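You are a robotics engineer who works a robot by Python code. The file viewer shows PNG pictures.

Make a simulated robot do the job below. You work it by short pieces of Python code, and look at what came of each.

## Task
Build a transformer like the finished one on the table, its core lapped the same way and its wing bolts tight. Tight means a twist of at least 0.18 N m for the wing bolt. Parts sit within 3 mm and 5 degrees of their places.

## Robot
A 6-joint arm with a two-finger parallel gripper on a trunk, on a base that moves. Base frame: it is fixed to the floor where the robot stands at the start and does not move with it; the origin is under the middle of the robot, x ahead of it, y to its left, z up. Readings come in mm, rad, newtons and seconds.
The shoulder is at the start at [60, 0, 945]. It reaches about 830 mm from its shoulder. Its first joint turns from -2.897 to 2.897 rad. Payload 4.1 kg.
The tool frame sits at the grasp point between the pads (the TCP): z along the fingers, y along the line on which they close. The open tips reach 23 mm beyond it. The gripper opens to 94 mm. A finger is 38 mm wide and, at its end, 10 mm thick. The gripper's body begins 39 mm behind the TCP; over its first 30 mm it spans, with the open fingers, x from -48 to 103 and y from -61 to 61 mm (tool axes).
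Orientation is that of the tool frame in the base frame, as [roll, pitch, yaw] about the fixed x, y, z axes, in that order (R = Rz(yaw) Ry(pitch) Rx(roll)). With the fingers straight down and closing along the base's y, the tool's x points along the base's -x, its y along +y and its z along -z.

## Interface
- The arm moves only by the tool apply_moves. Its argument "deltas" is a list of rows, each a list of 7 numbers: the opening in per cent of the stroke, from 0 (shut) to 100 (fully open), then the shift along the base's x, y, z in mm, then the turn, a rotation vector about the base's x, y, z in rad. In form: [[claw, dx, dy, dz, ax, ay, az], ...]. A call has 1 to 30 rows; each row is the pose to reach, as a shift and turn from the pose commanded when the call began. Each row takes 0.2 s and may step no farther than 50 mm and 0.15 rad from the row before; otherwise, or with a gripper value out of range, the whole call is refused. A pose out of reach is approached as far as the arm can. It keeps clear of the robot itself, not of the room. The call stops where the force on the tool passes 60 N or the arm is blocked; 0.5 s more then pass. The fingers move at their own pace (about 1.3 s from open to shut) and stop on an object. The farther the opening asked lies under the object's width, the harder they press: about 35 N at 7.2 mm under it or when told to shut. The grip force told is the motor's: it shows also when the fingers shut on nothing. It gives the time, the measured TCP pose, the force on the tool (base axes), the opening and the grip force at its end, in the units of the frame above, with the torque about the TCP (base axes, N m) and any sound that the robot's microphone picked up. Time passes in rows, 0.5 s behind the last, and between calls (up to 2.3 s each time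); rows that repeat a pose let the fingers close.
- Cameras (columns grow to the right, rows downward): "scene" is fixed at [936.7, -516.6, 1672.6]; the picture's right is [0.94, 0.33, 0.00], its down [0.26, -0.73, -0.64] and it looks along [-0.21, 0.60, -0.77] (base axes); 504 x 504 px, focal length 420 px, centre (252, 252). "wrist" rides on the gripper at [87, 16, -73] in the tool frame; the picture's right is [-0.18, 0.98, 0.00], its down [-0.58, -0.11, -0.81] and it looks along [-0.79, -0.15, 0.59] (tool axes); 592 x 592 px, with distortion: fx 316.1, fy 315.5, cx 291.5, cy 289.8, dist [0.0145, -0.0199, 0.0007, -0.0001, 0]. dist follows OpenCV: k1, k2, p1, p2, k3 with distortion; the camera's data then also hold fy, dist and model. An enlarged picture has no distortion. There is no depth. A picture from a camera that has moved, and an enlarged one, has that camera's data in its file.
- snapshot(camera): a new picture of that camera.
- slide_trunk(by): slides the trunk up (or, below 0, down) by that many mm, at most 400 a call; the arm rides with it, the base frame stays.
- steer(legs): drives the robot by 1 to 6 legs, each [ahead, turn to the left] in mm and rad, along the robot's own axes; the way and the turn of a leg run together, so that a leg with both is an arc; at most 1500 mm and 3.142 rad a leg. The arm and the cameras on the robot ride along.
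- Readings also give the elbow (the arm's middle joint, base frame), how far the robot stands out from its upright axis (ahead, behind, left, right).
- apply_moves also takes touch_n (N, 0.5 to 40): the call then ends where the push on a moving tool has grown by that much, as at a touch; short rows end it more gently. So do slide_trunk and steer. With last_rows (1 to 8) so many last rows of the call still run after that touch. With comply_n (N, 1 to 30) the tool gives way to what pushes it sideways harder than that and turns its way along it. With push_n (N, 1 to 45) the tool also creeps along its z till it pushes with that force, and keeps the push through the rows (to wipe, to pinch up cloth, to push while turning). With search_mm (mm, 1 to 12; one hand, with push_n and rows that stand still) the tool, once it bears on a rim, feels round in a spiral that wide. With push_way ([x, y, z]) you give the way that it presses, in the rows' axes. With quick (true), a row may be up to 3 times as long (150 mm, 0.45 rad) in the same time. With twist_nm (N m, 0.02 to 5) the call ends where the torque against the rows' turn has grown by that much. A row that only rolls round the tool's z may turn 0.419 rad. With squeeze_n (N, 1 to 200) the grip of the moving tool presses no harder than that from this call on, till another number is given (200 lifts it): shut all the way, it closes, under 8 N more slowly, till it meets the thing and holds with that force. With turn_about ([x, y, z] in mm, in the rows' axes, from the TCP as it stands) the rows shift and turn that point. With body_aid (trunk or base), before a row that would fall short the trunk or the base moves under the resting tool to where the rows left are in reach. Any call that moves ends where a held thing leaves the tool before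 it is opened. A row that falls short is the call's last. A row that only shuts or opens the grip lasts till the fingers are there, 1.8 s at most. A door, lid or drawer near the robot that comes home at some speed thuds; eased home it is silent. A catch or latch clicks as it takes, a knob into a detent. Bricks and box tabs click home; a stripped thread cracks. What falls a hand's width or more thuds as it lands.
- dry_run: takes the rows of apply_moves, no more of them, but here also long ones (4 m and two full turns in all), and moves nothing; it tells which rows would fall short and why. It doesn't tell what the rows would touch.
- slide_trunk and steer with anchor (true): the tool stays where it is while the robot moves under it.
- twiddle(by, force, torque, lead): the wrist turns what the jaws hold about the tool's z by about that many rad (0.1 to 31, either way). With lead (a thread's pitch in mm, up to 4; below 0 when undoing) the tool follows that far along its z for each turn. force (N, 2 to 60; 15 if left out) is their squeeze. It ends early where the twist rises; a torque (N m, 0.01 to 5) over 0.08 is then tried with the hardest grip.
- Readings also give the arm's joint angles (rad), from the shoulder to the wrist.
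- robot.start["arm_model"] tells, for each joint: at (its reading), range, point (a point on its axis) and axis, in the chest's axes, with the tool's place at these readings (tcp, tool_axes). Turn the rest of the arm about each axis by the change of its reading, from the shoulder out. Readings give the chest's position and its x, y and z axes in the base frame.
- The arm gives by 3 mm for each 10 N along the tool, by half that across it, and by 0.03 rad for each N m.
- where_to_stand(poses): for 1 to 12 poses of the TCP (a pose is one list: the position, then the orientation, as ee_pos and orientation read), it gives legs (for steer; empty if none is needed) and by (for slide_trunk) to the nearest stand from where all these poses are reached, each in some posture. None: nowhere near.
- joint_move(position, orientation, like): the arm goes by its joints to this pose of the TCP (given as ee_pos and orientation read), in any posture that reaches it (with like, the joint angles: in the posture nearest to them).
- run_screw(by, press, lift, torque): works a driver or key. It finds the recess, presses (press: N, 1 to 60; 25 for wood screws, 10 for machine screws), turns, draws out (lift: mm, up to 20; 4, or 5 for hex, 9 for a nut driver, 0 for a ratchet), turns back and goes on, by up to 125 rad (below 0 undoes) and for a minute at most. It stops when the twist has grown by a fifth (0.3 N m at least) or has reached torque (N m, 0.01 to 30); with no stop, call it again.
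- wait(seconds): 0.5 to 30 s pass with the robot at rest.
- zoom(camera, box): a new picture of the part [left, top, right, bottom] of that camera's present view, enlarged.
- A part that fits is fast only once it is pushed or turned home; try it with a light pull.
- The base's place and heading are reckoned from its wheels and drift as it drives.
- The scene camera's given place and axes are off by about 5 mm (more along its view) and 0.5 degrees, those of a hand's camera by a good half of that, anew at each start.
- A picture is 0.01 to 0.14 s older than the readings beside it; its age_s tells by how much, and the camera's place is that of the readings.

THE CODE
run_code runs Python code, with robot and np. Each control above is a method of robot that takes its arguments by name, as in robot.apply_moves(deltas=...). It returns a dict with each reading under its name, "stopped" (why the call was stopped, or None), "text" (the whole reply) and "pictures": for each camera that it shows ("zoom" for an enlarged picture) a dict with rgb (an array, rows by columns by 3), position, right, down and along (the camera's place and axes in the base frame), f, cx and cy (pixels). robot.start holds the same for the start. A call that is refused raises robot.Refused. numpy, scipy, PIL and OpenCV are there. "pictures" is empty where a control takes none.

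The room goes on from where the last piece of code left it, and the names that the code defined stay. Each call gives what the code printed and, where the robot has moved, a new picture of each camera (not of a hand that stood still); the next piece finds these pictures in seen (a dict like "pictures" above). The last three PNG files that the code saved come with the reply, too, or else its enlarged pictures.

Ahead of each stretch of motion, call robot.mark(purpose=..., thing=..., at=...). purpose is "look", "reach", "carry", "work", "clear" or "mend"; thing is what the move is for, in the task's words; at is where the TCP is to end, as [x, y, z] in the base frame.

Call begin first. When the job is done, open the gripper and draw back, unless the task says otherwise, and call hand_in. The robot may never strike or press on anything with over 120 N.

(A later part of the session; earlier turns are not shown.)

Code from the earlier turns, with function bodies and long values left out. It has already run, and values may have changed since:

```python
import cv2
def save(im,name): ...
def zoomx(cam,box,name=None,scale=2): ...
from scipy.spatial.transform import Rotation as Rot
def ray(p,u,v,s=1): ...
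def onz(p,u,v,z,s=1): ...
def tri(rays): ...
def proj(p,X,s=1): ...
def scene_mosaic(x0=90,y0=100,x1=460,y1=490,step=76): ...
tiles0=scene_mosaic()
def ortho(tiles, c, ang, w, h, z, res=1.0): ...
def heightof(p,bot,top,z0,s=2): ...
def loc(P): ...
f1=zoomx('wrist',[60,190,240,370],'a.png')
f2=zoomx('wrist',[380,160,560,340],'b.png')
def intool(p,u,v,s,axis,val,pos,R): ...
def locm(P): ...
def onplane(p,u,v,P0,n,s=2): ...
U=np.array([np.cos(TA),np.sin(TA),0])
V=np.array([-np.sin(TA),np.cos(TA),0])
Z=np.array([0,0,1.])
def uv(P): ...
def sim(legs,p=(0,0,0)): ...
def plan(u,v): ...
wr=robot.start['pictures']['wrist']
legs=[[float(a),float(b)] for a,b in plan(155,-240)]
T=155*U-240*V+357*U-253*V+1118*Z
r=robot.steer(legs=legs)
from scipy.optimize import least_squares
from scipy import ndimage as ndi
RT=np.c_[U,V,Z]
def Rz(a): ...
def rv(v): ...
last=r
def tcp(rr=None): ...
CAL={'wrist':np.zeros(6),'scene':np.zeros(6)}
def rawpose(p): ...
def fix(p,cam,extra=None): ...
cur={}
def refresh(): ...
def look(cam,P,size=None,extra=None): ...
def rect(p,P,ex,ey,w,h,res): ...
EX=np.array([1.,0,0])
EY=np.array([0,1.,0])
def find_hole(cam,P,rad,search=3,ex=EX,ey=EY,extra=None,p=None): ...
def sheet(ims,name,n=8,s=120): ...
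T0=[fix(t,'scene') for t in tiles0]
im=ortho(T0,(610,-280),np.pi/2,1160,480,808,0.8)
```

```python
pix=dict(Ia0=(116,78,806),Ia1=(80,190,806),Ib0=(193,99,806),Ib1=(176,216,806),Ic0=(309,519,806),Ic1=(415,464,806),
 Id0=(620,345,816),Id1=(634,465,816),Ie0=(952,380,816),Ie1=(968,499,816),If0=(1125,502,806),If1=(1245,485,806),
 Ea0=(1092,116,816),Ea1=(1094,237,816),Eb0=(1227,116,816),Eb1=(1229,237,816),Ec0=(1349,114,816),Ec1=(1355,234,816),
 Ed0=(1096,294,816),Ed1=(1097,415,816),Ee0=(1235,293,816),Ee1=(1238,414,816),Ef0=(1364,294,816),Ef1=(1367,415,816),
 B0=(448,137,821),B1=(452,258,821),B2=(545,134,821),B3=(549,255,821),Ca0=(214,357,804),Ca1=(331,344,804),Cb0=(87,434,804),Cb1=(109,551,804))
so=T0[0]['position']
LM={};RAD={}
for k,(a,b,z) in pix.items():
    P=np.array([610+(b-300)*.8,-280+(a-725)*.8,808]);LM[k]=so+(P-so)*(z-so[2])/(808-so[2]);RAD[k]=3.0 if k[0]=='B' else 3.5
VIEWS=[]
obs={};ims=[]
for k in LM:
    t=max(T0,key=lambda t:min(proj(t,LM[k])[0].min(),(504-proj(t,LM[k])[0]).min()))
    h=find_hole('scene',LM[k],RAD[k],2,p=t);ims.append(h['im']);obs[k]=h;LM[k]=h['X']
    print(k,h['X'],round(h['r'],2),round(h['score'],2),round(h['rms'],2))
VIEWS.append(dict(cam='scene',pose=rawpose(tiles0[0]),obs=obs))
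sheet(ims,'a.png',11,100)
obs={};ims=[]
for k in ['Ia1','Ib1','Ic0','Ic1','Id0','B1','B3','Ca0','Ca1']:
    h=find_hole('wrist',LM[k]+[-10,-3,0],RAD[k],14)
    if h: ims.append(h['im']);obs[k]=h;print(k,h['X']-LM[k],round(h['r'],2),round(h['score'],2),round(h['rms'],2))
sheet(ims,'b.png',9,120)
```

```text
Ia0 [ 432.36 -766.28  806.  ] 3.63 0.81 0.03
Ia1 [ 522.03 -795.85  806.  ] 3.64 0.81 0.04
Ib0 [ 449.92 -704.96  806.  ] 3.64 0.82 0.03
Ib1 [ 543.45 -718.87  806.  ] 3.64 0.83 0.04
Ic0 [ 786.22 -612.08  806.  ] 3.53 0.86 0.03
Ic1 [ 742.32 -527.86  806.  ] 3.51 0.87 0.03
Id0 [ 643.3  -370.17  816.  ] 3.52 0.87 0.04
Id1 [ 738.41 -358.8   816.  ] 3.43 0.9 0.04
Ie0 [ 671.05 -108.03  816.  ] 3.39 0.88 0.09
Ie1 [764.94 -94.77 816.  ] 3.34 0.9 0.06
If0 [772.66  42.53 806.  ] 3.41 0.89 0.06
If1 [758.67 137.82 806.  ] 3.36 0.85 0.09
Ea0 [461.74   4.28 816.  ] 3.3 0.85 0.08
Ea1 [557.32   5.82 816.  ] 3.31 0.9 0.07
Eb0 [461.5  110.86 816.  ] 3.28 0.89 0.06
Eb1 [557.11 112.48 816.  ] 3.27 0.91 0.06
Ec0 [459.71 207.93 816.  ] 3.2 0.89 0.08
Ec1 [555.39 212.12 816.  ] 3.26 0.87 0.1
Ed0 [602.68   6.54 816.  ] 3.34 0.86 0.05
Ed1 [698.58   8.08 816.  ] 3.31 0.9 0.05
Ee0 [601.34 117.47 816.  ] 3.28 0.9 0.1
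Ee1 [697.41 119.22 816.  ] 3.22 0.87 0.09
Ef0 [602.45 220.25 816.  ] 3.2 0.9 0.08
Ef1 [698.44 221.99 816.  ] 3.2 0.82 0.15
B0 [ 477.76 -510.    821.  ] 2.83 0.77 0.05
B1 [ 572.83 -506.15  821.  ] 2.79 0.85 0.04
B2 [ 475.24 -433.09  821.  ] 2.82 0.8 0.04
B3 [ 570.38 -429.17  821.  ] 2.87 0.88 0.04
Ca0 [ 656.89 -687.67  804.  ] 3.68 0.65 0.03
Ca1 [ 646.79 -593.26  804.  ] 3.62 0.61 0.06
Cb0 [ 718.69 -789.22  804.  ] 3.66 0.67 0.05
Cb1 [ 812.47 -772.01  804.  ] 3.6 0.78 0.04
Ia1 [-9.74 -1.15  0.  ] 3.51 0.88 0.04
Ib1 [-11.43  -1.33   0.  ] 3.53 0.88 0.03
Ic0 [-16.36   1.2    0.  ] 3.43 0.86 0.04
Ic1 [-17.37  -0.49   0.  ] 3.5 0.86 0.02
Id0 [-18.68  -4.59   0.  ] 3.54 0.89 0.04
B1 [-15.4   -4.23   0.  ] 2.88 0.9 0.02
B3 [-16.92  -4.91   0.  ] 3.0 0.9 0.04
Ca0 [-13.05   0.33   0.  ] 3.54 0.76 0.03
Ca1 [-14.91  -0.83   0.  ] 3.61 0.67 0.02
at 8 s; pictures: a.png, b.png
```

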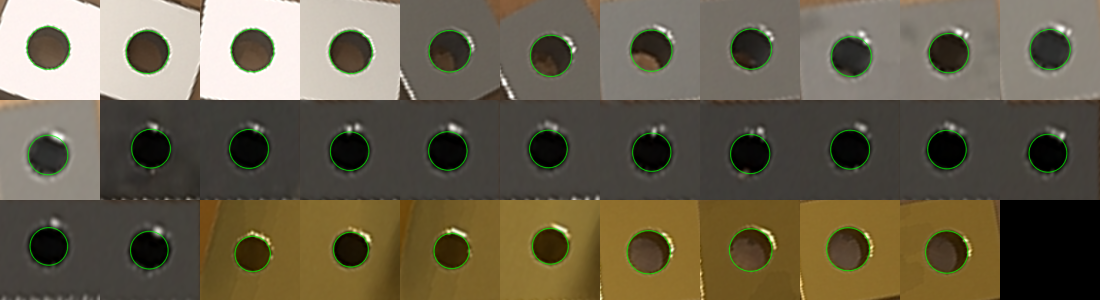

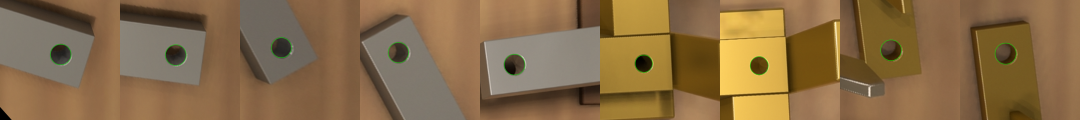

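```python
VIEWS.append(dict(cam='wrist',pose=rawpose(cur['wrist']),obs=obs))
G=dict(zt=800.,zrack=16.,zb=21.,zc=4.,L=95.,D=77.,zI=6.)
GP=dict(zt=(800,10),zrack=(16,.5),zb=(21,.5),zc=(4,.3),L=(95,.3),D=(77,.5),zI=(6,.05))
OBJ={}
for o in ['Ia','Ib','Ic','Id','Ie','If','Ea','Eb','Ec','Ed','Ee','Ef','Ca','Cb']:
    d=LM[o+'1']-LM[o+'0'];c_=(LM[o+'1']+LM[o+'0'])/2;OBJ[o]=np.array([c_[0],c_[1],np.arctan2(d[1],d[0])])
d=LM['B1']-LM['B0'];c_=sum(LM['B%d'%i] for i in range(4))/4;OBJ['B']=np.array([c_[0],c_[1],np.arctan2(d[1],d[0])])
ZOF={}
def lmpos(k,OBJ_=None,G_=None):
    O=OBJ_ or OBJ;g=G_ or G;o=k[:-1];i=int(k[-1]);x,y,a=O[o]
    lx=g['L']/2*(1 if i%2 else -1);ly=0
    if o[0]=='B': ly=g['D']/2*(1 if i>1 else -1);z=g['zb']
    elif o in ZOF: z=g['zb']+ZOF[o]
    elif o[0]=='C': z=g['zc']
    elif o[0]=='E' or o in('Id','Ie'): z=g['zrack']
    else: z=g['zI']
    return np.array([x+lx*np.cos(a)-ly*np.sin(a),y+lx*np.sin(a)+ly*np.cos(a),g['zt']+z])
VS=np.array([.5,.5,.5,.0012,.0012,.0012])
PRI=dict(wrist=np.array([2,2,2,.004,.004,.004]),scene=np.array([9,9,9,.012,.012,.012]))
EXTRA=[]
def BA(verbose=True):
    ok=list(OBJ);gk=list(G);nv=len(VIEWS)
    x0=np.r_[CAL['wrist'],CAL['scene'],[G[k] for k in gk],np.concatenate([OBJ[k] for k in ok]),np.concatenate([v.get('e',np.zeros(6)) for v in VIEWS])]
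    def un(x):
        c=dict(wrist=x[:6],scene=x[6:12]);g=dict(zip(gk,x[12:12+len(gk)]));n=12+len(gk)
        O={k:x[n+3*i:n+3*i+3] for i,k in enumerate(ok)};return c,g,O,x[n+3*len(ok):].reshape(nv,6)
    def f(x,det=False):
        c,g,O,E=un(x);res=[c['wrist']/PRI['wrist'],c['scene']/PRI['scene'],[(g[k]-GP[k][0])/GP[k][1] for k in gk]];D=[]
        res+=[(O[k]-OBJ[k])*1e-3 for k in ok]+[fn(c,g,O) for fn in EXTRA]
        L={}
        for v,e in zip(VIEWS,E):
            t,R=v['pose'];cc=c[v['cam']];t=t+R@cc[:3]+e[:3];R=rv(e[3:])@R@rv(cc[3:])
            res.append(e/VS*(1 if v['cam']=='wrist' else 50));rr=[]
            for k,h in v['obs'].items():
                if k not in L: L[k]=lmpos(k,O,g)
                X=R.T@(L[k]-t);er=(X[:2]/X[2]-h['xy'])*X[2];rr.append(er)
                res.append(er/(0.05+h['dist']*0.00012))
            D.append(np.array(rr))
        return D if det else np.concatenate(res)
    s=least_squares(f,x0,x_scale='jac',loss='soft_l1',f_scale=2.5)
    c,g,O,E=un(s.x);CAL.update(c);G.update(g);OBJ.update(O)
    for v,e in zip(VIEWS,E): v['e']=e
    cov=np.linalg.pinv(s.jac.T@s.jac,rcond=1e-15);sd=np.sqrt(np.diag(cov))
    if verbose:
        print('wrist',c['wrist'][:3],c['wrist'][3:]*1000,'sd',sd[:3],sd[3:6]*1000);print('scene',c['scene'][:3],c['scene'][3:]*1000)
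        print({k:round(v,2) for k,v in g.items()},'sd zt',round(sd[12],2),'base',O['B'][:2],np.degrees(O['B'][2]).round(2))
        for v,d in list(zip(VIEWS,f(s.x,True)))[-verbose if verbose>1 else 0:]: print(v['cam'],len(d),'rms',np.sqrt((d**2).mean()).round(3),'max',abs(d).max().round(2),'e',v['e'][:3],v['e'][3:]*1000)
BA()
# ---- motion
p_,R_=tcp();cmd=dict(p=p_,R=R_,g=100.)
RD=np.diag([-1.,1,-1])
def tool(yaw=0,lean=0):  # yaw about z; lean>0 tips the hand toward tool -x side
    return Rz(yaw)@rv([0,lean,0])@RD
def pct(w): return float(np.clip(w/94*100,0,100))
def path_rows(wps,vmax=42,acc=16,wmax=.135,blend=25,vend=None):
    P=[cmd['p']];Rs=[cmd['R']];Gs=[cmd['g']]
    for w in wps:
        P.append(np.array(w[0],float));Rs.append(w[1] if len(w)>1 and w[1] is not None else Rs[-1]);Gs.append(w[2] if len(w)>2 and w[2] is not None else Gs[-1])
    k=vmax/wmax;n=len(P)-1
    dr=[Rot.from_matrix(Rs[i+1]@Rs[i].T).as_rotvec() for i in range(n)]
    Ls=np.array([max(np.linalg.norm(P[i+1]-P[i]),np.linalg.norm(dr[i])*k,1e-3) for i in range(n)]);S=np.r_[0,np.cumsum(Ls)]
    def seg(s): i=min(max(np.searchsorted(S,s,'right')-1,0),n-1);return i,(s-S[i])/Ls[i]
    def lin(s): i,t=seg(s);return P[i]+(P[i+1]-P[i])*t
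    bl=blend if hasattr(blend,'__len__') else [blend]*n
    def pos(s):
        for i in range(1,n):
            b=min(bl[i-1],Ls[i-1]/2,Ls[i]/2)
            if b>0 and abs(s-S[i])<b:
                t=(s-S[i]+b)/(2*b);return (1-t)**2*lin(S[i]-b)+2*t*(1-t)*P[i]+t*t*lin(S[i]+b)
        return lin(s)
    ss=np.linspace(0,S[-1],600);ad=vend or acc
    v=np.minimum(vmax,np.minimum(np.sqrt(2*acc*ss+1),np.sqrt(2*ad*(S[-1]-ss)+1)))
    tt=np.r_[0,np.cumsum(np.diff(ss)*2/(v[1:]+v[:-1]))];N=max(1,int(np.ceil(tt[-1])))
    out=[]
    for s in np.interp(np.arange(1,N+1)*tt[-1]/N,tt,ss):
        i,t=seg(s);out.append((pos(s),rv(dr[i]*t)@Rs[i],Gs[i+1]))
    return out
def torows(poses):
    rows=[];prev=np.zeros(3)
    for p,R,g in poses:
        w=Rot.from_matrix(R@cmd['R'].T).as_rotvec();a=np.linalg.norm(w)
        if a>2.5:
            w2=w*(1-2*np.pi/a)
            if np.linalg.norm(w2-prev)<np.linalg.norm(w-prev): w=w2
        prev=w;rows.append([float(g)]+[float(x) for x in RT@(p-cmd['p'])]+[float(x) for x in RT@w])
    return rows
def report(r):
    p,R=tcp(r)
    print('t',r['time_s'],'p',p,'err',p-cmd['p'],Rot.from_matrix(R@cmd['R'].T).as_rotvec()*1000,'F',RT.T@np.array(r['contact_force']),'M',RT.T@np.array(r['torque']),'w',r['width'],r['grasp_force'],'STOP '+str(r['stopped']) if r['stopped'] else '')
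    known=set(robot.start)
    ex=[l for l in r['text'].split('\n') if l.split(':')[0] not in known and l.strip()]
    if ex: print('   ',ex)
def run(poses,**kw):
    global last
    while poses:
        n=len(poses) if len(poses)<=30 else 30
        ch,poses=poses[:n],poses[n:]
        r=robot.apply_moves(deltas=torows(ch),**kw);last=r
        cmd.update(p=ch[-1][0],R=ch[-1][1],g=ch[-1][2])
        report(r)
        if r['stopped'] or 'short' in r['text']:
            cmd['p'],cmd['R']=tcp(r);break
    refresh();return r
def go(wps,vmax=42,acc=16,blend=25,vend=None,hold=0,wmax=.135,**kw):
    ps=path_rows(wps,vmax,acc,wmax,blend,vend);return run(ps+[ps[-1]]*hold,**kw)
def dry(wps,**kw):
    ps=path_rows(wps,**kw);st=max(1,int(np.ceil(len(ps)/30)));print(len(ps),robot.dry_run(deltas=torows(ps[::-1][::st][::-1]))['text'])
def mark(purpose,thing,p): robot.mark(purpose=purpose,thing=thing,at=[float(x) for x in RT@np.array(p,float)])
def observe(keys,search=3,name='a.png',add=True):
    obs={};ims=[]
    for k in keys:
        h=find_hole('wrist',lmpos(k),RAD.get(k,3.5),search)
        if h is None: continue
        good=h['score']>.55 and h['rms']<.1 and abs(h['r']-RAD.get(k,3.5))<.3
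        im=cv2.resize(h['im'],(120,120),interpolation=cv2.INTER_AREA);cv2.putText(im,k+('' if good else ' X'),(2,14),0,.5,(255,255,255),1);ims.append(im)
        if good: obs[k]=h;print(k,(h['X']-lmpos(k))[:2],end=' ')
    print()
    if name and ims: sheet(ims,name,min(10,len(ims)),100)
    if obs and add: VIEWS.append(dict(cam='wrist',pose=rawpose(cur['wrist']),obs=obs))
    return obs
print(OBJ['Ib'])
o=OBJ['Ib'];tgt=np.array([o[0],o[1],885.])
dry([(tgt,tool(o[2]),pct(34))])
```

```text
wrist [ 0.03 -0.02  0.08] [-2.99 -1.49  0.49] sd [1.96 1.93 1.94] [1.75 3.3  2.69]
scene [-0.85 -1.51 -3.24] [-10.18 -10.61 -10.96]
{'zt': np.float64(797.2), 'zrack': np.float64(16.42), 'zb': np.float64(22.08), 'zc': np.float64(3.79), 'L': np.float64(94.95), 'D': np.float64(76.74), 'zI': np.float64(5.99)} sd zt 2.32 base [ 510.02 -475.2 ] 2.9
scene 32 rms 0.101 max 0.32 e [-0. -0.  0.] [-0.  0.  0.]
wrist 9 rms 0.03 max 0.06 e [ 0.  0. -0.] [-0.09 -0.25 -0.13]
[ 486.85 -716.61   -0.13]
11 every row is in reach
at 8 s; pictures: scene, wrist
```

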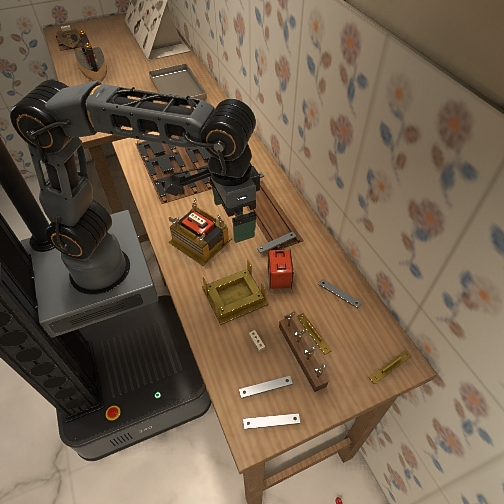

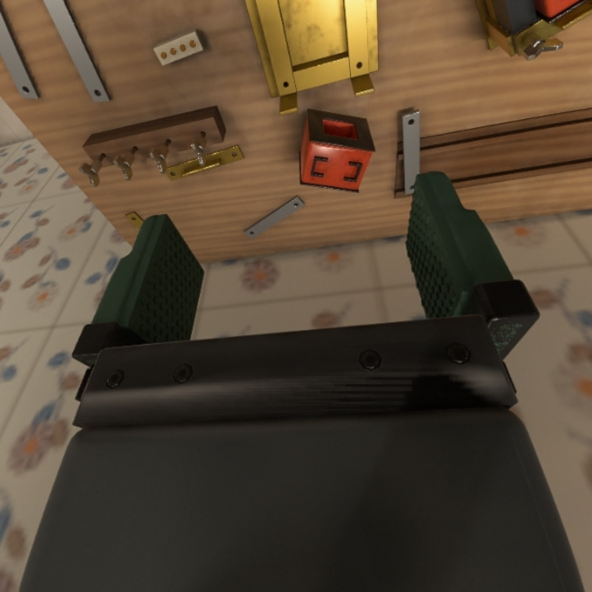

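```python
mark('reach','I lamination',[o[0],o[1],823])
mid=np.array([492,-590,985.])
go([(mid,tool(o[2]*.5),pct(60))])
observe(['B0','B1','B2','B3','Ia0','Ia1','Ib0','Ib1','Ic0','Ic1','Id0','Id1','Ca0','Ca1','Cb0','Cb1'],4)
BA()
o=OBJ['Ib'];tgt=np.array([o[0],o[1],870.])
go([(tgt,tool(o[2]),pct(36))])
observe(['B0','B1','B2','B3','Ia0','Ia1','Ib0','Ib1'],4,'b.png')
BA();print(OBJ['Ib'])
```

```text
t 10.1 p [ 492.34 -590.46  985.  ] err [ 0.34 -0.46  0.  ] [5.77 2.64 5.4 ] F [-0.54 -0.72  0.  ] M [-0.01 -0.02 -0.02] w 59.9 0.1 
    ["joints allow a turn about the tool's z of: [3.84, -2.094]"]
B1 [-0.86  0.37] B3 [-0.77  0.78] Ia1 [-1.41 -0.55] Ib0 [-1.52 -0.33] Ib1 [-1.34 -0.32] Ic0 [-1.88 -0.09] Id0 [-0.56  0.93] Id1 [-0.07  0.46] Ca1 [-1.2  -0.08] 
wrist [ 0.27 -0.07  0.11] [-4.92 -3.62  0.48] sd [1.94 1.92 1.93] [1.33 3.05 2.33]
scene [-0.4  -2.6  -3.56] [-11.04 -11.19  -8.79]
{'zt': np.float64(798.51), 'zrack': np.float64(17.06), 'zb': np.float64(22.34), 'zc': np.float64(3.79), 'L': np.float64(94.81), 'D': np.float64(76.55), 'zI': np.float64(5.99)} sd zt 2.13 base [ 509.45 -475.74] 2.81
scene 32 rms 0.099 max 0.37 e [-0. -0.  0.] [-0.  0.  0.]
wrist 9 rms 0.034 max 0.07 e [-0.29  0.06  0.31] [-0.09  1.18 -0.63]
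wrist 9 rms 0.033 max 0.09 e [ 0.29 -0.06 -0.33] [-0.21 -1.66  0.34]
t 11.9 p [ 486.58 -717.7   869.6 ] err [ 0.52 -1.01 -0.4 ] [-1.44  1.21  1.74] F [ 0.02 -0.71 -0.3 ] M [0.03 0.02 0.  ] w 35.8 0.2 
    ["joints allow a turn about the tool's z of: [3.84, -2.094]"]
Ia0 [ 0.58 -0.91] Ia1 [ 0.03 -0.65] Ib0 [ 0.41 -1.34] Ib1 [-0.34 -1.19] 
wrist [-0.11 -0.39 -0.37] [-4.88 -1.92 -0.38] sd [1.91 1.92 1.91] [1.2  2.43 1.84]
scene [ 0.82 -2.14 -5.98] [-11.05 -12.61 -10.45]
{'zt': np.float64(797.36), 'zrack': np.float64(17.11), 'zb': np.float64(22.42), 'zc': np.float64(3.79), 'L': np.float64(95.1), 'D': np.float64(76.77), 'zI': np.float64(5.99)} sd zt 2.03 base [ 509.12 -475.89] 2.94
scene 32 rms 0.098 max 0.37 e [-0. -0.  0.] [-0.  0.  0.]
wrist 9 rms 0.036 max 0.07 e [-0.26 -0.04  0.33] [-0.36  1.17 -0.34]
wrist 9 rms 0.035 max 0.09 e [ 0.51 -0.46 -0.7 ] [-0.56 -1.57  0.59]
wrist 4 rms 0.022 max 0.03 e [-0.22  0.52  0.29] [ 0.63 -0.12 -0.36]
[ 486.17 -717.65   -0.13]
at 12 s; pictures: scene, wrist, a.png, b.png
```

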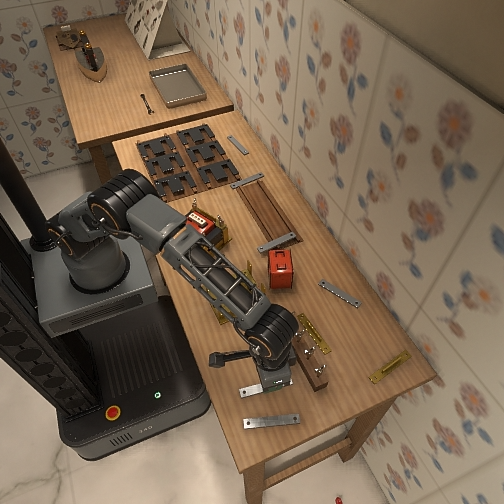

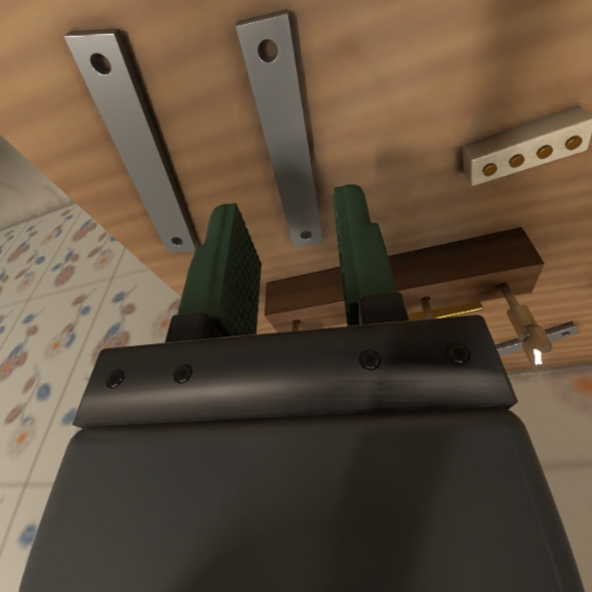

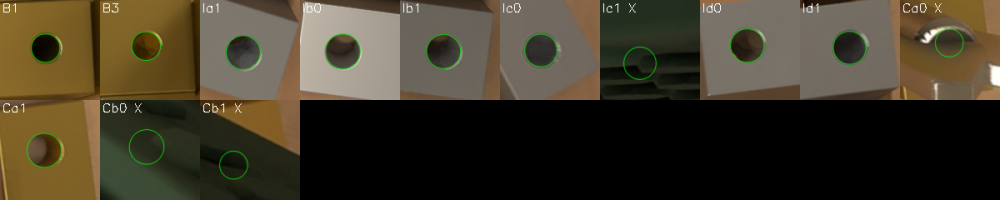

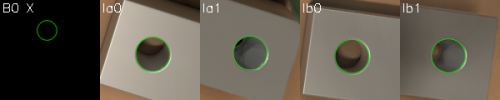

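```python
def boxedges(lo,hi):
    E=[]
    for ax in range(3):
        o=[i for i in range(3) if i!=ax]
        for a in(0,1):
            for b in(0,1):
                p=np.zeros(3);p[o[0]]=(lo,hi)[a][o[0]];p[o[1]]=(lo,hi)[b][o[1]];q=p.copy();p[ax]=lo[ax];q[ax]=hi[ax];E.append((p,q))
    return E
def draw(im,p,edges,t=np.zeros(3),R=np.eye(3),col=(0,255,0),s=1):
    for a,b in edges:
        X=np.linspace(a,b,6)@R.T+t
        if ((X-p['position'])@p['along']).min()<5: continue
        q=(proj(p,X,s)-.5)*16
        if abs(q).max()>1e7: continue
        cv2.polylines(im,[q.astype(np.int32)],False,col,1,cv2.LINE_AA,4)
def bright(im,g=.6): return (255*(im/255.)**g).astype(np.uint8)
def up(p,s=1.5,g=1): return cv2.resize(bright(p['rgb'],g),None,fx=s,fy=s,interpolation=cv2.INTER_CUBIC)
p,R=tcp();w=last['width']
fz=fix(robot.zoom(camera='wrist',box=[190,150,410,370])['pictures']['zoom'],'wrist')
t,Rc=rawpose(cur['wrist']);print('cam in tool',R.T@(t-p),'\n',(R.T@Rc).round(4).tolist())
im=up(fz,2,.6)
for s_ in(-1,1): draw(im,fz,boxedges([-19,s_*w/2,-28],[19,s_*(w/2+10),23]),p,R,s=2)
save(im,'a.png')
```

```text
cam in tool [ 87.35  16.32 -73.44] 
 [[-0.1831, -0.581, -0.793], [0.9831, -0.1077, -0.1481], [0.0007, -0.8067, 0.5909]]
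at 12 s; pictures: a.png
```

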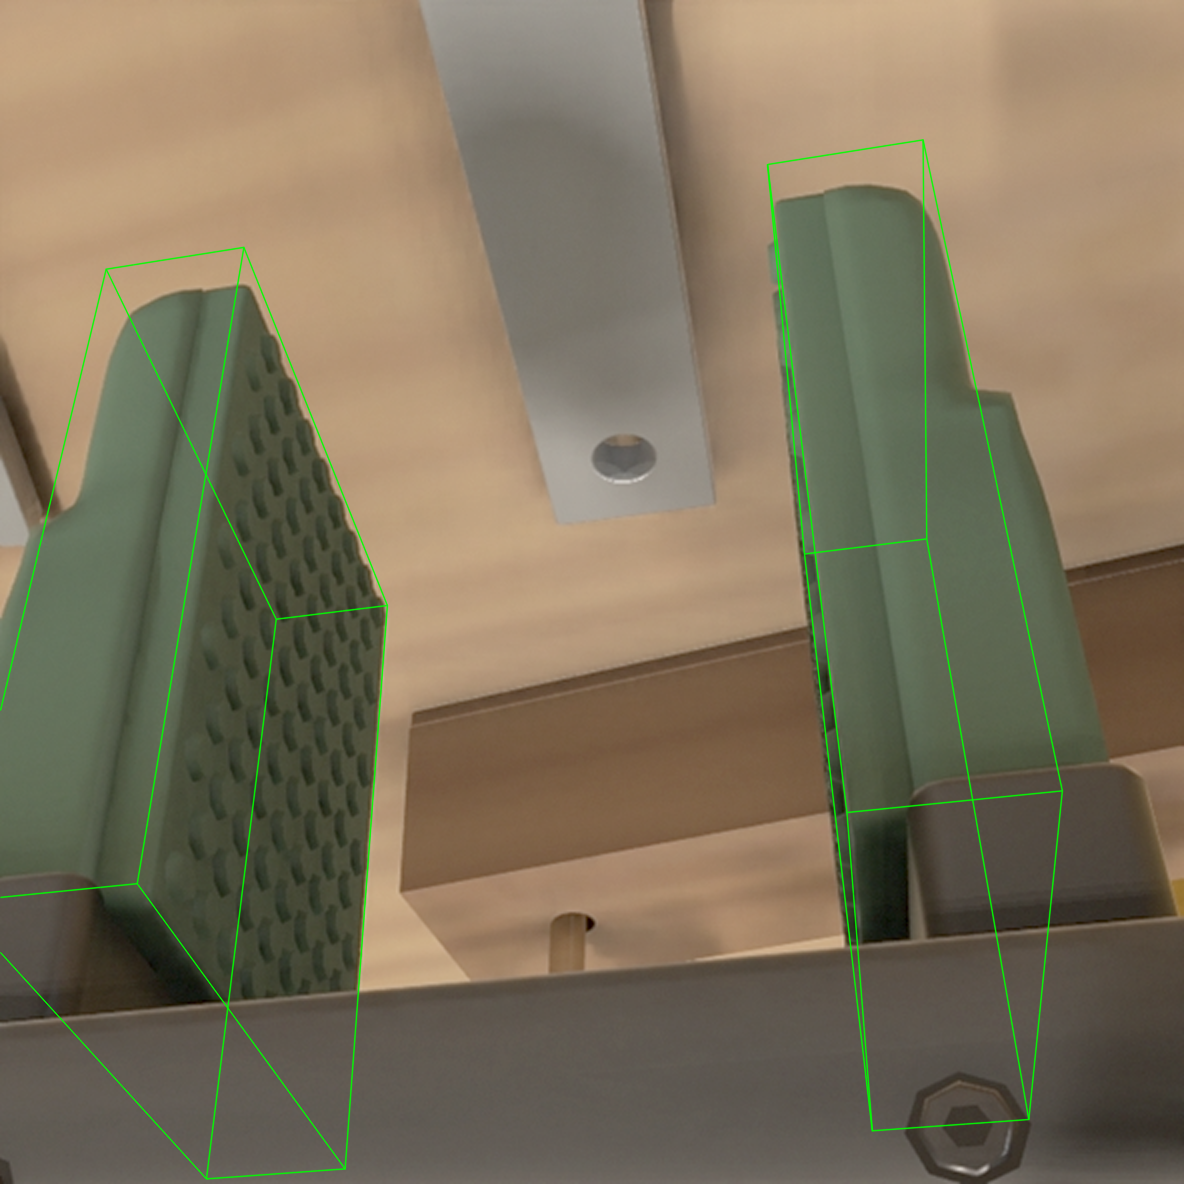

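```python
TC=R.T@(t-p);RC=R.T@Rc
def nxy(pz,u,v,s=2): return np.array([(u/s-pz['cx'])/pz['f'],(v/s-pz['cy'])/pz['f']])
FO=[(nxy(f1,703,155),1,-1,94),(nxy(f1,949,540),-1,-1,94),(nxy(f2,236,102),1,1,94),(nxy(fz,249,285),1,-1,35.8),(nxy(fz,386,604),-1,-1,35.8),(nxy(fz,776,203),1,1,35.8)]
G.update(hw=18.,ins=0.3,tip=23.);GP.update(hw=(18.5,.7),ins=(.3,.5),tip=(23,.4))
def fres(c,g,O,det=False):
    cc=c['wrist'];t=TC+RC@cc[:3];R=RC@rv(cc[3:]);out=[]
    for xy,sx,sy,w in FO:
        X=R.T@(np.array([sx*g['hw'],sy*(w/2+g['ins']),g['tip']])-t);out+=list((X[:2]/X[2]-xy)*X[2])
    return np.array(out)/(1 if det else .2)
EXTRA[:]=[fres];BA();print(fres(CAL,G,OBJ,True));print(OBJ['Ib'],'cam shift in tool',RC@CAL['wrist'][:3])
```

```text
wrist [-0.26 -1.01 -4.88] [-4.81 -2.87  0.69] sd [0.26 0.4  0.76] [1.18 1.91 1.37]
scene [-3.73 -2.76 -7.79] [-11.   -11.78  -9.36]
{'zt': np.float64(799.64), 'zrack': np.float64(17.14), 'zb': np.float64(22.45), 'zc': np.float64(3.8), 'L': np.float64(95.04), 'D': np.float64(76.74), 'zI': np.float64(5.99), 'hw': np.float64(18.33), 'ins': np.float64(0.72), 'tip': np.float64(23.06)} sd zt 0.91 base [ 505.3  -475.17] 2.86
scene 32 rms 0.097 max 0.37 e [-0. -0.  0.] [-0.  0.  0.]
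wrist 9 rms 0.036 max 0.08 e [-0.11  0.05  0.3 ] [-0.29  1.09 -0.19]
wrist 9 rms 0.036 max 0.09 e [ 0.54 -0.43 -0.74] [-0.68 -1.57  0.67]
wrist 4 rms 0.02 max 0.03 e [-0.4   0.38  0.33] [ 0.47 -0.03 -0.35]
[-0.01  0.08 -0.12 -0.52  0.12  0.01  0.22 -0.1  -0.03  0.76 -0.17 -0.05]
[ 482.05 -716.75   -0.14] cam shift in tool [ 4.51  0.58 -2.07]
at 12 s; pictures: none, as the robot has not moved
```

```python
o=OBJ['Ib'];Rg=tool(o[2]);c0=np.array([o[0]-.3,o[1]+.6,0])
go([(c0+[0,0,850],Rg,pct(30)),(c0+[0,0,826],Rg)],vend=8)
r=run([(c0+[0,0,z],Rg,pct(28)) for z in np.arange(825.4,820,-.6)],touch_n=2)
```

```text
t 12.9 p [ 482.04 -715.23  828.7 ] err [0.29 0.92 2.7 ] [-1.71 -0.78  0.99] F [-0.32  1.12  8.1 ] M [ 0.2   0.03 -0.02] w 30.1 0.2 
    ["joints allow a turn about the tool's z of: [3.84, -2.094]"]
t 13.9 p [ 482.05 -715.51  828.7 ] err [0.3  0.64 8.1 ] [2.7  0.64 1.99] F [-0.22  0.35  1.1 ] M [ 0.02  0.05 -0.02] w 27.7 0.0 STOP stopped in row 2: the force on the tool changed by as much as was asked; the commanded pose now lies on the row's line, as far along as the tool got
    ["joints allow a turn about the tool's z of: [3.84, -2.094]", "stopped in row 2: the force on the tool changed by as much as was asked; the commanded pose now lies on the row's line, as far along as the tool got"]
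at 14 s; pictures: scene, wrist
```

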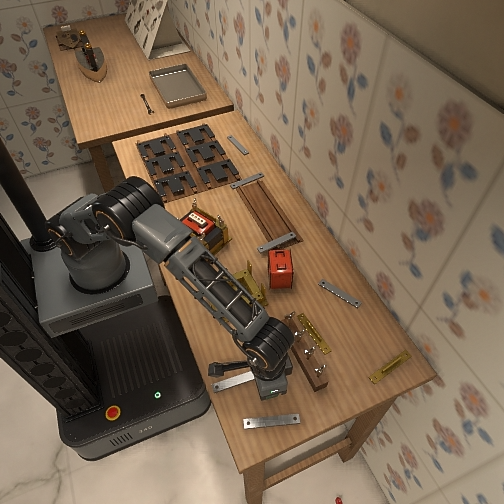

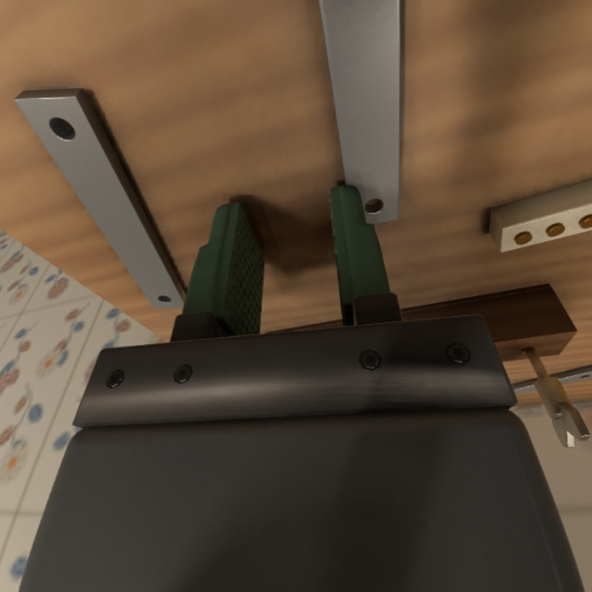

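```python
a=fix(robot.zoom(camera='wrist',box=[200,0,460,260])['pictures']['zoom'],'wrist');save(up(a,1.5,.8),'a.png')
b=fix(robot.zoom(camera='scene',box=[195,345,305,455])['pictures']['zoom'],'scene');save(up(b,1.5),'b.png')
print(onz(fix(cur['wrist'],'wrist'),374,206,805.7),tcp()[0])
```

```text
[ 479.06 -681.61  805.7 ] [ 482.05 -715.51  828.7 ]
at 14 s; pictures: a.png, b.png
```

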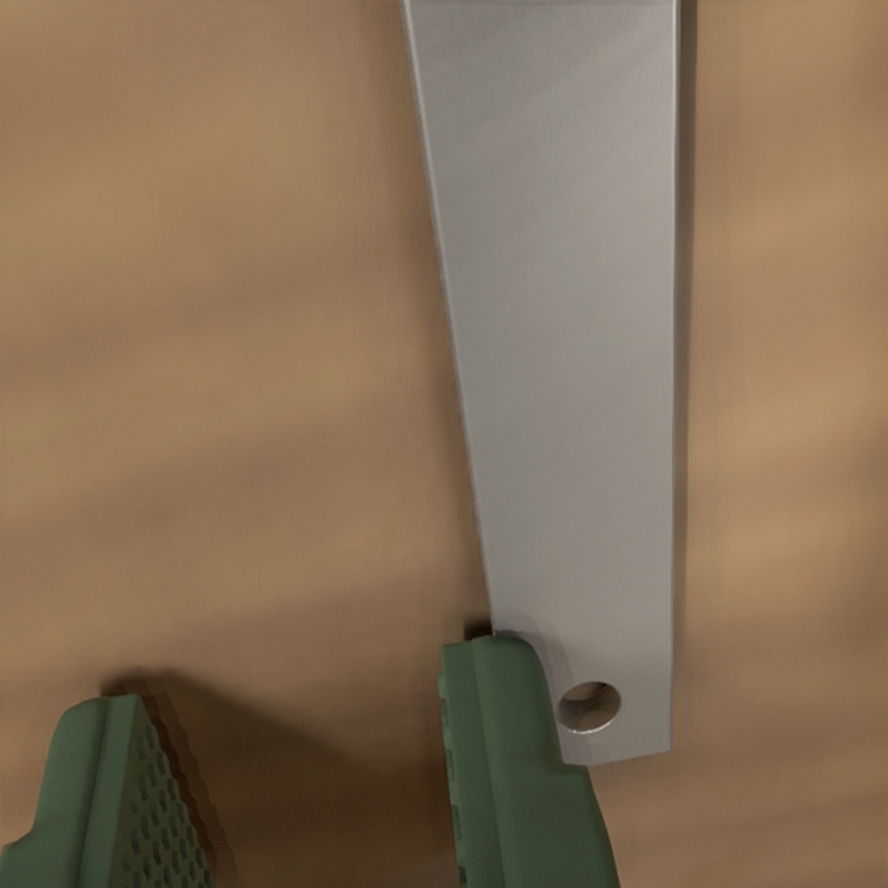

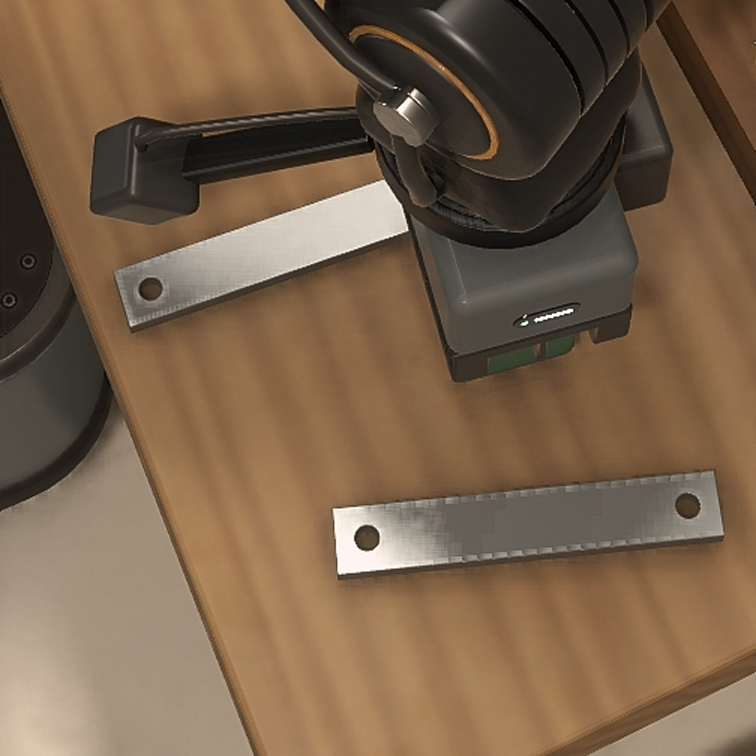

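```python
h1=find_hole('wrist',[479,-681.6,805.7],3.5,3);h0=find_hole('scene',onz(b,150,288,805.7,1.5),3.5,3)
print(h0['X'],h1['X'],np.linalg.norm(h0['X']-h1['X']))
d=h1['X']-h0['X'];c_=(h1['X']+h0['X'])/2;OBJ['Ig']=np.array([c_[0],c_[1],np.arctan2(d[1],d[0])]);o=OBJ['Ig'];print(o)
mark('mend','I lamination',[o[0],o[1],823])
go([(cmd['p']+[0,0,16],None,pct(34)),([o[0],o[1],856],tool(o[2]),pct(34))],blend=8)
observe(['Ig0','Ig1','Ia0','Ia1'],4);BA(2);print(OBJ['Ig'])
```

```text
[ 385.56 -677.23  805.7 ] [ 479.16 -681.62  805.7 ] 93.7065093810819
[ 432.36 -679.42   -0.05]
t 15.3 p [ 432.64 -678.72  856.6 ] err [0.29 0.7  0.6 ] [-2.88 -5.87 -4.53] F [ 0.15 -0.14  1.4 ] M [ 0.01 -0.01 -0.02] w 34.0 0.2 
    ["joints allow a turn about the tool's z of: [4.014, -1.92]"]
Ig0 [ 0.07 -0.17] Ig1 [ 0.34 -2.5 ] Ia0 [-0.36 -0.69] Ia1 [ 0.05 -0.84] 
wrist [-0.21 -0.99 -4.85] [-4.65 -3.22  0.8 ] sd [0.25 0.39 0.76] [1.08 1.84 1.33]
scene [-3.96 -2.72 -7.93] [-11.02 -11.58  -9.01]
{'zt': np.float64(799.78), 'zrack': np.float64(17.12), 'zb': np.float64(22.44), 'zc': np.float64(3.79), 'L': np.float64(95.04), 'D': np.float64(76.73), 'zI': np.float64(5.99), 'hw': np.float64(18.32), 'ins': np.float64(0.71), 'tip': np.float64(23.06)} sd zt 0.84 base [ 505.19 -475.28] 2.84
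wrist 4 rms 0.021 max 0.04 e [-0.61  0.32  0.5 ] [ 0.42  0.02 -0.44]
wrist 4 rms 0.007 max 0.01 e [ 0.42  0.14 -0.32] [0.17 0.1  0.21]
[ 432.62 -680.5    -0.07]
at 15 s; pictures: scene, wrist, a.png
```

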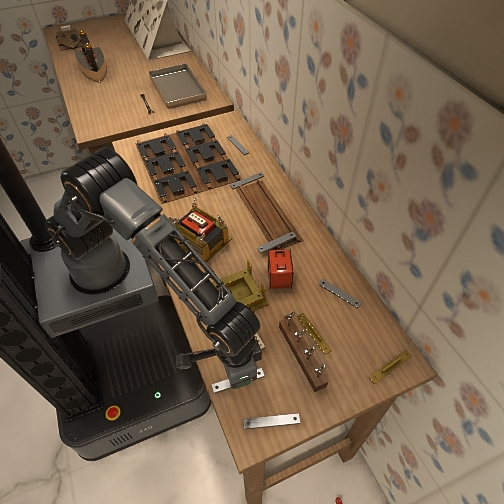

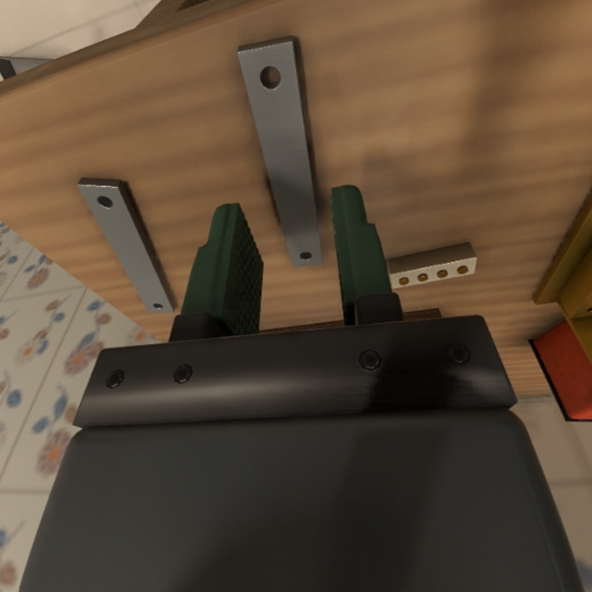

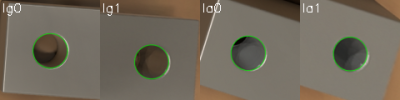

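```python
o=OBJ['Ig'];Rg=tool(o[2]);c0=np.array([o[0]-.2,o[1]-.4,0])
mark('reach','I lamination',c0+[0,0,823.4])
go([(c0+[0,0,840],Rg,pct(30)),(c0+[0,0,823.4],Rg)],vend=7)
ob=observe(['Ig1'],3,None,False)
if ob and abs(last['contact_force'][2])<3:
    run([(cmd['p'],cmd['R'],pct(12))])
    ob=observe(['Ig1'],3,None,False)
```

```text
t 16.3 p [ 431.94 -681.22  823.9 ] err [-0.48 -0.32  0.5 ] [ 1.22 -5.1  -3.14] F [0.84 0.31 0.1 ] M [ 0.03 -0.01  0.01] w 29.7 0.0 
    ["joints allow a turn about the tool's z of: [4.014, -1.92]"]
at 16 s; pictures: scene, wrist, 120_zoom.png
```

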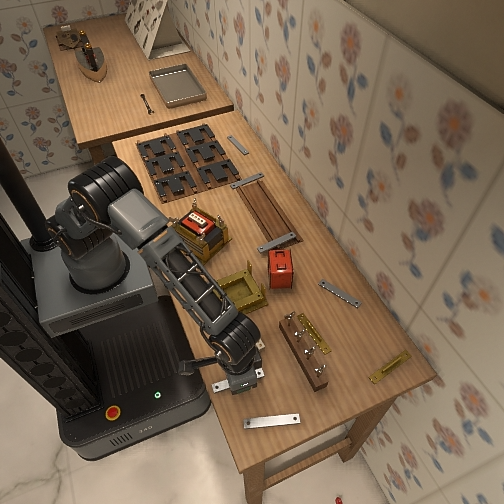

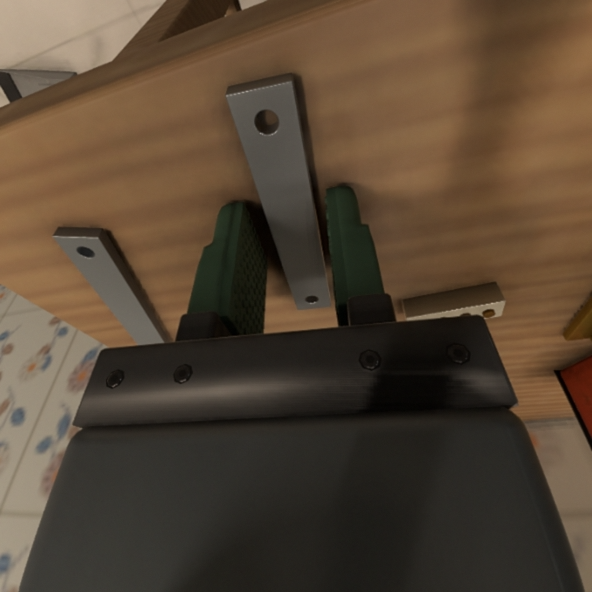

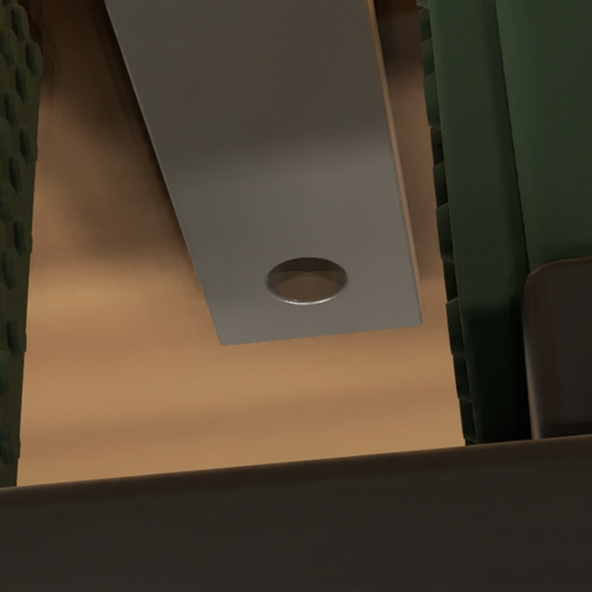

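```python
def B(x,y,z): 
    o=OBJ['B'];return np.r_[o[:2]+Rz(o[2])[:2,:2]@[x,y],z]
def toB(P):
    o=OBJ['B'];return np.r_[Rz(-o[2])[:2,:2]@(P[:2]-o[:2]),P[2]]
run([(cmd['p'],cmd['R'],pct(12))])
pg,Rg=tcp()
tgt=B(0,-38.4,893)
mark('carry','I lamination',B(0,-38.4,845))
go([(cmd['p']+[0,0,50],None,None),(B(-15,-110,900),tool(OBJ['B'][2])),(tgt,tool(OBJ['B'][2]))],blend=30)
observe(['B0','B1','B2','B3','Id0','Id1'],3);BA(2)
```

```text
t 17.7 p [ 431.8  -681.22  823.9 ] err [-0.62 -0.32  0.5 ] [ 1.22 -5.1  -3.14] F [-0.28 -0.15  1.1 ] M [-0.01 -0.04 -0.01] w 18.2 27.9 
    ['mean force: [-0.04, -0.02, 0.11]', "joints allow a turn about the tool's z of: [4.014, -1.92]"]
t 20.0 p [ 506.62 -513.47  894.8 ] err [-0.48  0.16  1.8 ] [-2.5  -2.12 -4.88] F [-0.48 -0.37 -0.3 ] M [-0.01 -0.02 -0.01] w 18.6 26.9 
    ["joints allow a turn about the tool's z of: [3.665, -2.094]"]
B2 [0.67 0.95] B3 [1.09 0.99] Id0 [1.5  1.21] 
wrist [-0.19 -0.97 -4.92] [-4.53 -3.42  0.85] sd [0.24 0.39 0.76] [1.03 1.75 1.27]
scene [-3.96 -3.04 -8.24] [-11.05 -11.5   -8.69]
{'zt': np.float64(799.88), 'zrack': np.float64(17.19), 'zb': np.float64(22.49), 'zc': np.float64(3.8), 'L': np.float64(95.06), 'D': np.float64(76.76), 'zI': np.float64(5.99), 'hw': np.float64(18.33), 'ins': np.float64(0.73), 'tip': np.float64(23.07)} sd zt 0.82 base [ 505.31 -475.09] 2.81
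wrist 4 rms 0.006 max 0.01 e [ 0.46  0.24 -0.26] [ 0.24 -0.05  0.28]
wrist 3 rms 0.013 max 0.02 e [-0.28 -0.46 -0.36] [-0.48  0.51  0.16]
at 20 s; pictures: scene, wrist, a.png
```

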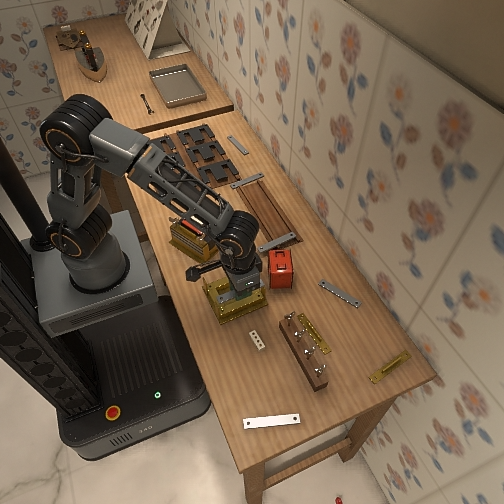

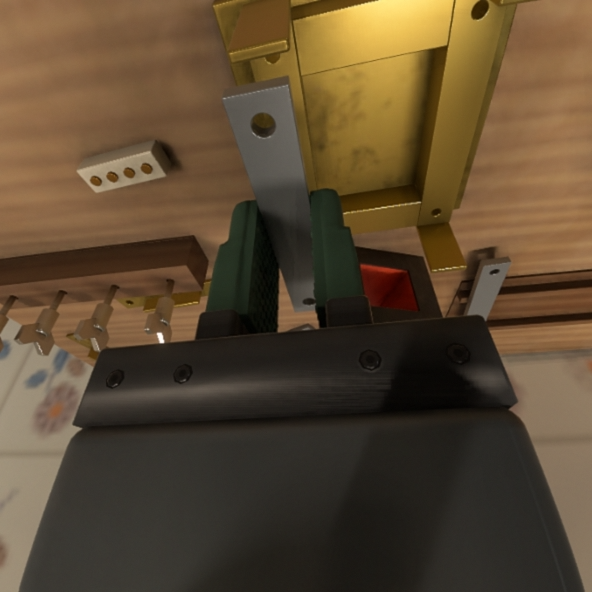

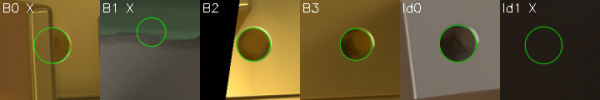

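```python
def ve(): return VIEWS[-1].get('e') if np.allclose(VIEWS[-1]['pose'][0],rawpose(cur['wrist'])[0]) else None
def tcpc():
    # tool pose that goes with the camera picture (and with its fitted correction)
    t,Rc=rawpose(cur['wrist']);e=ve()
    if e is not None: t=t+e[:3];Rc=rv(e[3:])@Rc
    R=Rc@RC.T;return t-R@TC,R
def grid(im,w,h,res,step=10,x0=0,y0=0,col=(0,255,255)):
    H,W=im.shape[:2]
    for x in np.arange(np.ceil((x0-w/2)/step)*step,x0+w/2,step):
        u=int(round((x-x0)/res+(W-1)/2));cv2.putText(im,'%g'%x,(u+2,11),0,.38,col,1)
        for y in np.arange(np.ceil((y0-h/2)/step)*step,y0+h/2,step):
            v=int(round((H-1)/2-(y-y0)/res));cv2.drawMarker(im,(u,v),col,cv2.MARKER_CROSS,5,1)
    for y in np.arange(np.ceil((y0-h/2)/step)*step,y0+h/2,step):
        cv2.putText(im,'%g'%y,(2,int(round((H-1)/2-(y-y0)/res))-2),0,.38,col,1)
    return im
def mosaic(cam,P,ex,ey,w,h,res,extra=None,n=None):
    # rectified view of a plane from as many enlargements as needed
    W=int(round(w/res));H=int(round(h/res));out=np.zeros((H,W,3),np.uint8)
    a,b=np.meshgrid((np.arange(W)-(W-1)/2)*res,((H-1)/2-np.arange(H))*res);X=(P+a[...,None]*ex+b[...,None]*ey).reshape(-1,3)
    p0=fix(cur[cam],cam,extra);N=p0['rgb'].shape[0]
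    pp={k:v for k,v in p0.items() if k!='dist'};q=proj(pp,X);ok=((X-p0['position'])@p0['along']>5)&(q.min(1)>-8)&(q.max(1)<N+8)
    if not ok.any(): return out
    lo=np.clip(q[ok].min(0)-8,0,N);hi=np.clip(q[ok].max(0)+8,0,N);S=n or (150 if cam=='wrist' else 84)
    for l in np.linspace(lo[0],max(lo[0],hi[0]-S),int(np.ceil(max(hi[0]-lo[0]-S,0)/(S-12)))+1):
        for t in np.linspace(lo[1],max(lo[1],hi[1]-S),int(np.ceil(max(hi[1]-lo[1]-S,0)/(S-12)))+1):
            l_=int(min(l,N-S));t_=int(min(t,N-S));z=fix(robot.zoom(camera=cam,box=[l_,t_,l_+S,t_+S])['pictures']['zoom'],cam,extra)
            qq=proj(z,X).reshape(H,W,2).astype(np.float32);m=(qq.min(2)>2)&(qq.max(2)<N-3)&ok.reshape(H,W)
            out[m]=cv2.remap(z['rgb'],qq[...,0]-.5,qq[...,1]-.5,cv2.INTER_LINEAR)[m]
    return out
def bview(z,x0=0,y0=0,w=140,h=130,res=.15,cam='wrist',g=.8,step=10):
    Rb=Rz(OBJ['B'][2]);im=bright(mosaic(cam,B(x0,y0,z),Rb[:,0],Rb[:,1],w,h,res,ve() if cam=='wrist' else None),g)
    return grid(im,w,h,res,step,x0,y0)
ZB=G['zt']+G['zb'];print(ZB)
save(bview(ZB,res=.14),'a.png')
save(bview(857,0,-38,150,40,.14),'b.png')
```

```text
822.3738697004526
at 20 s; pictures: a.png, b.png
```

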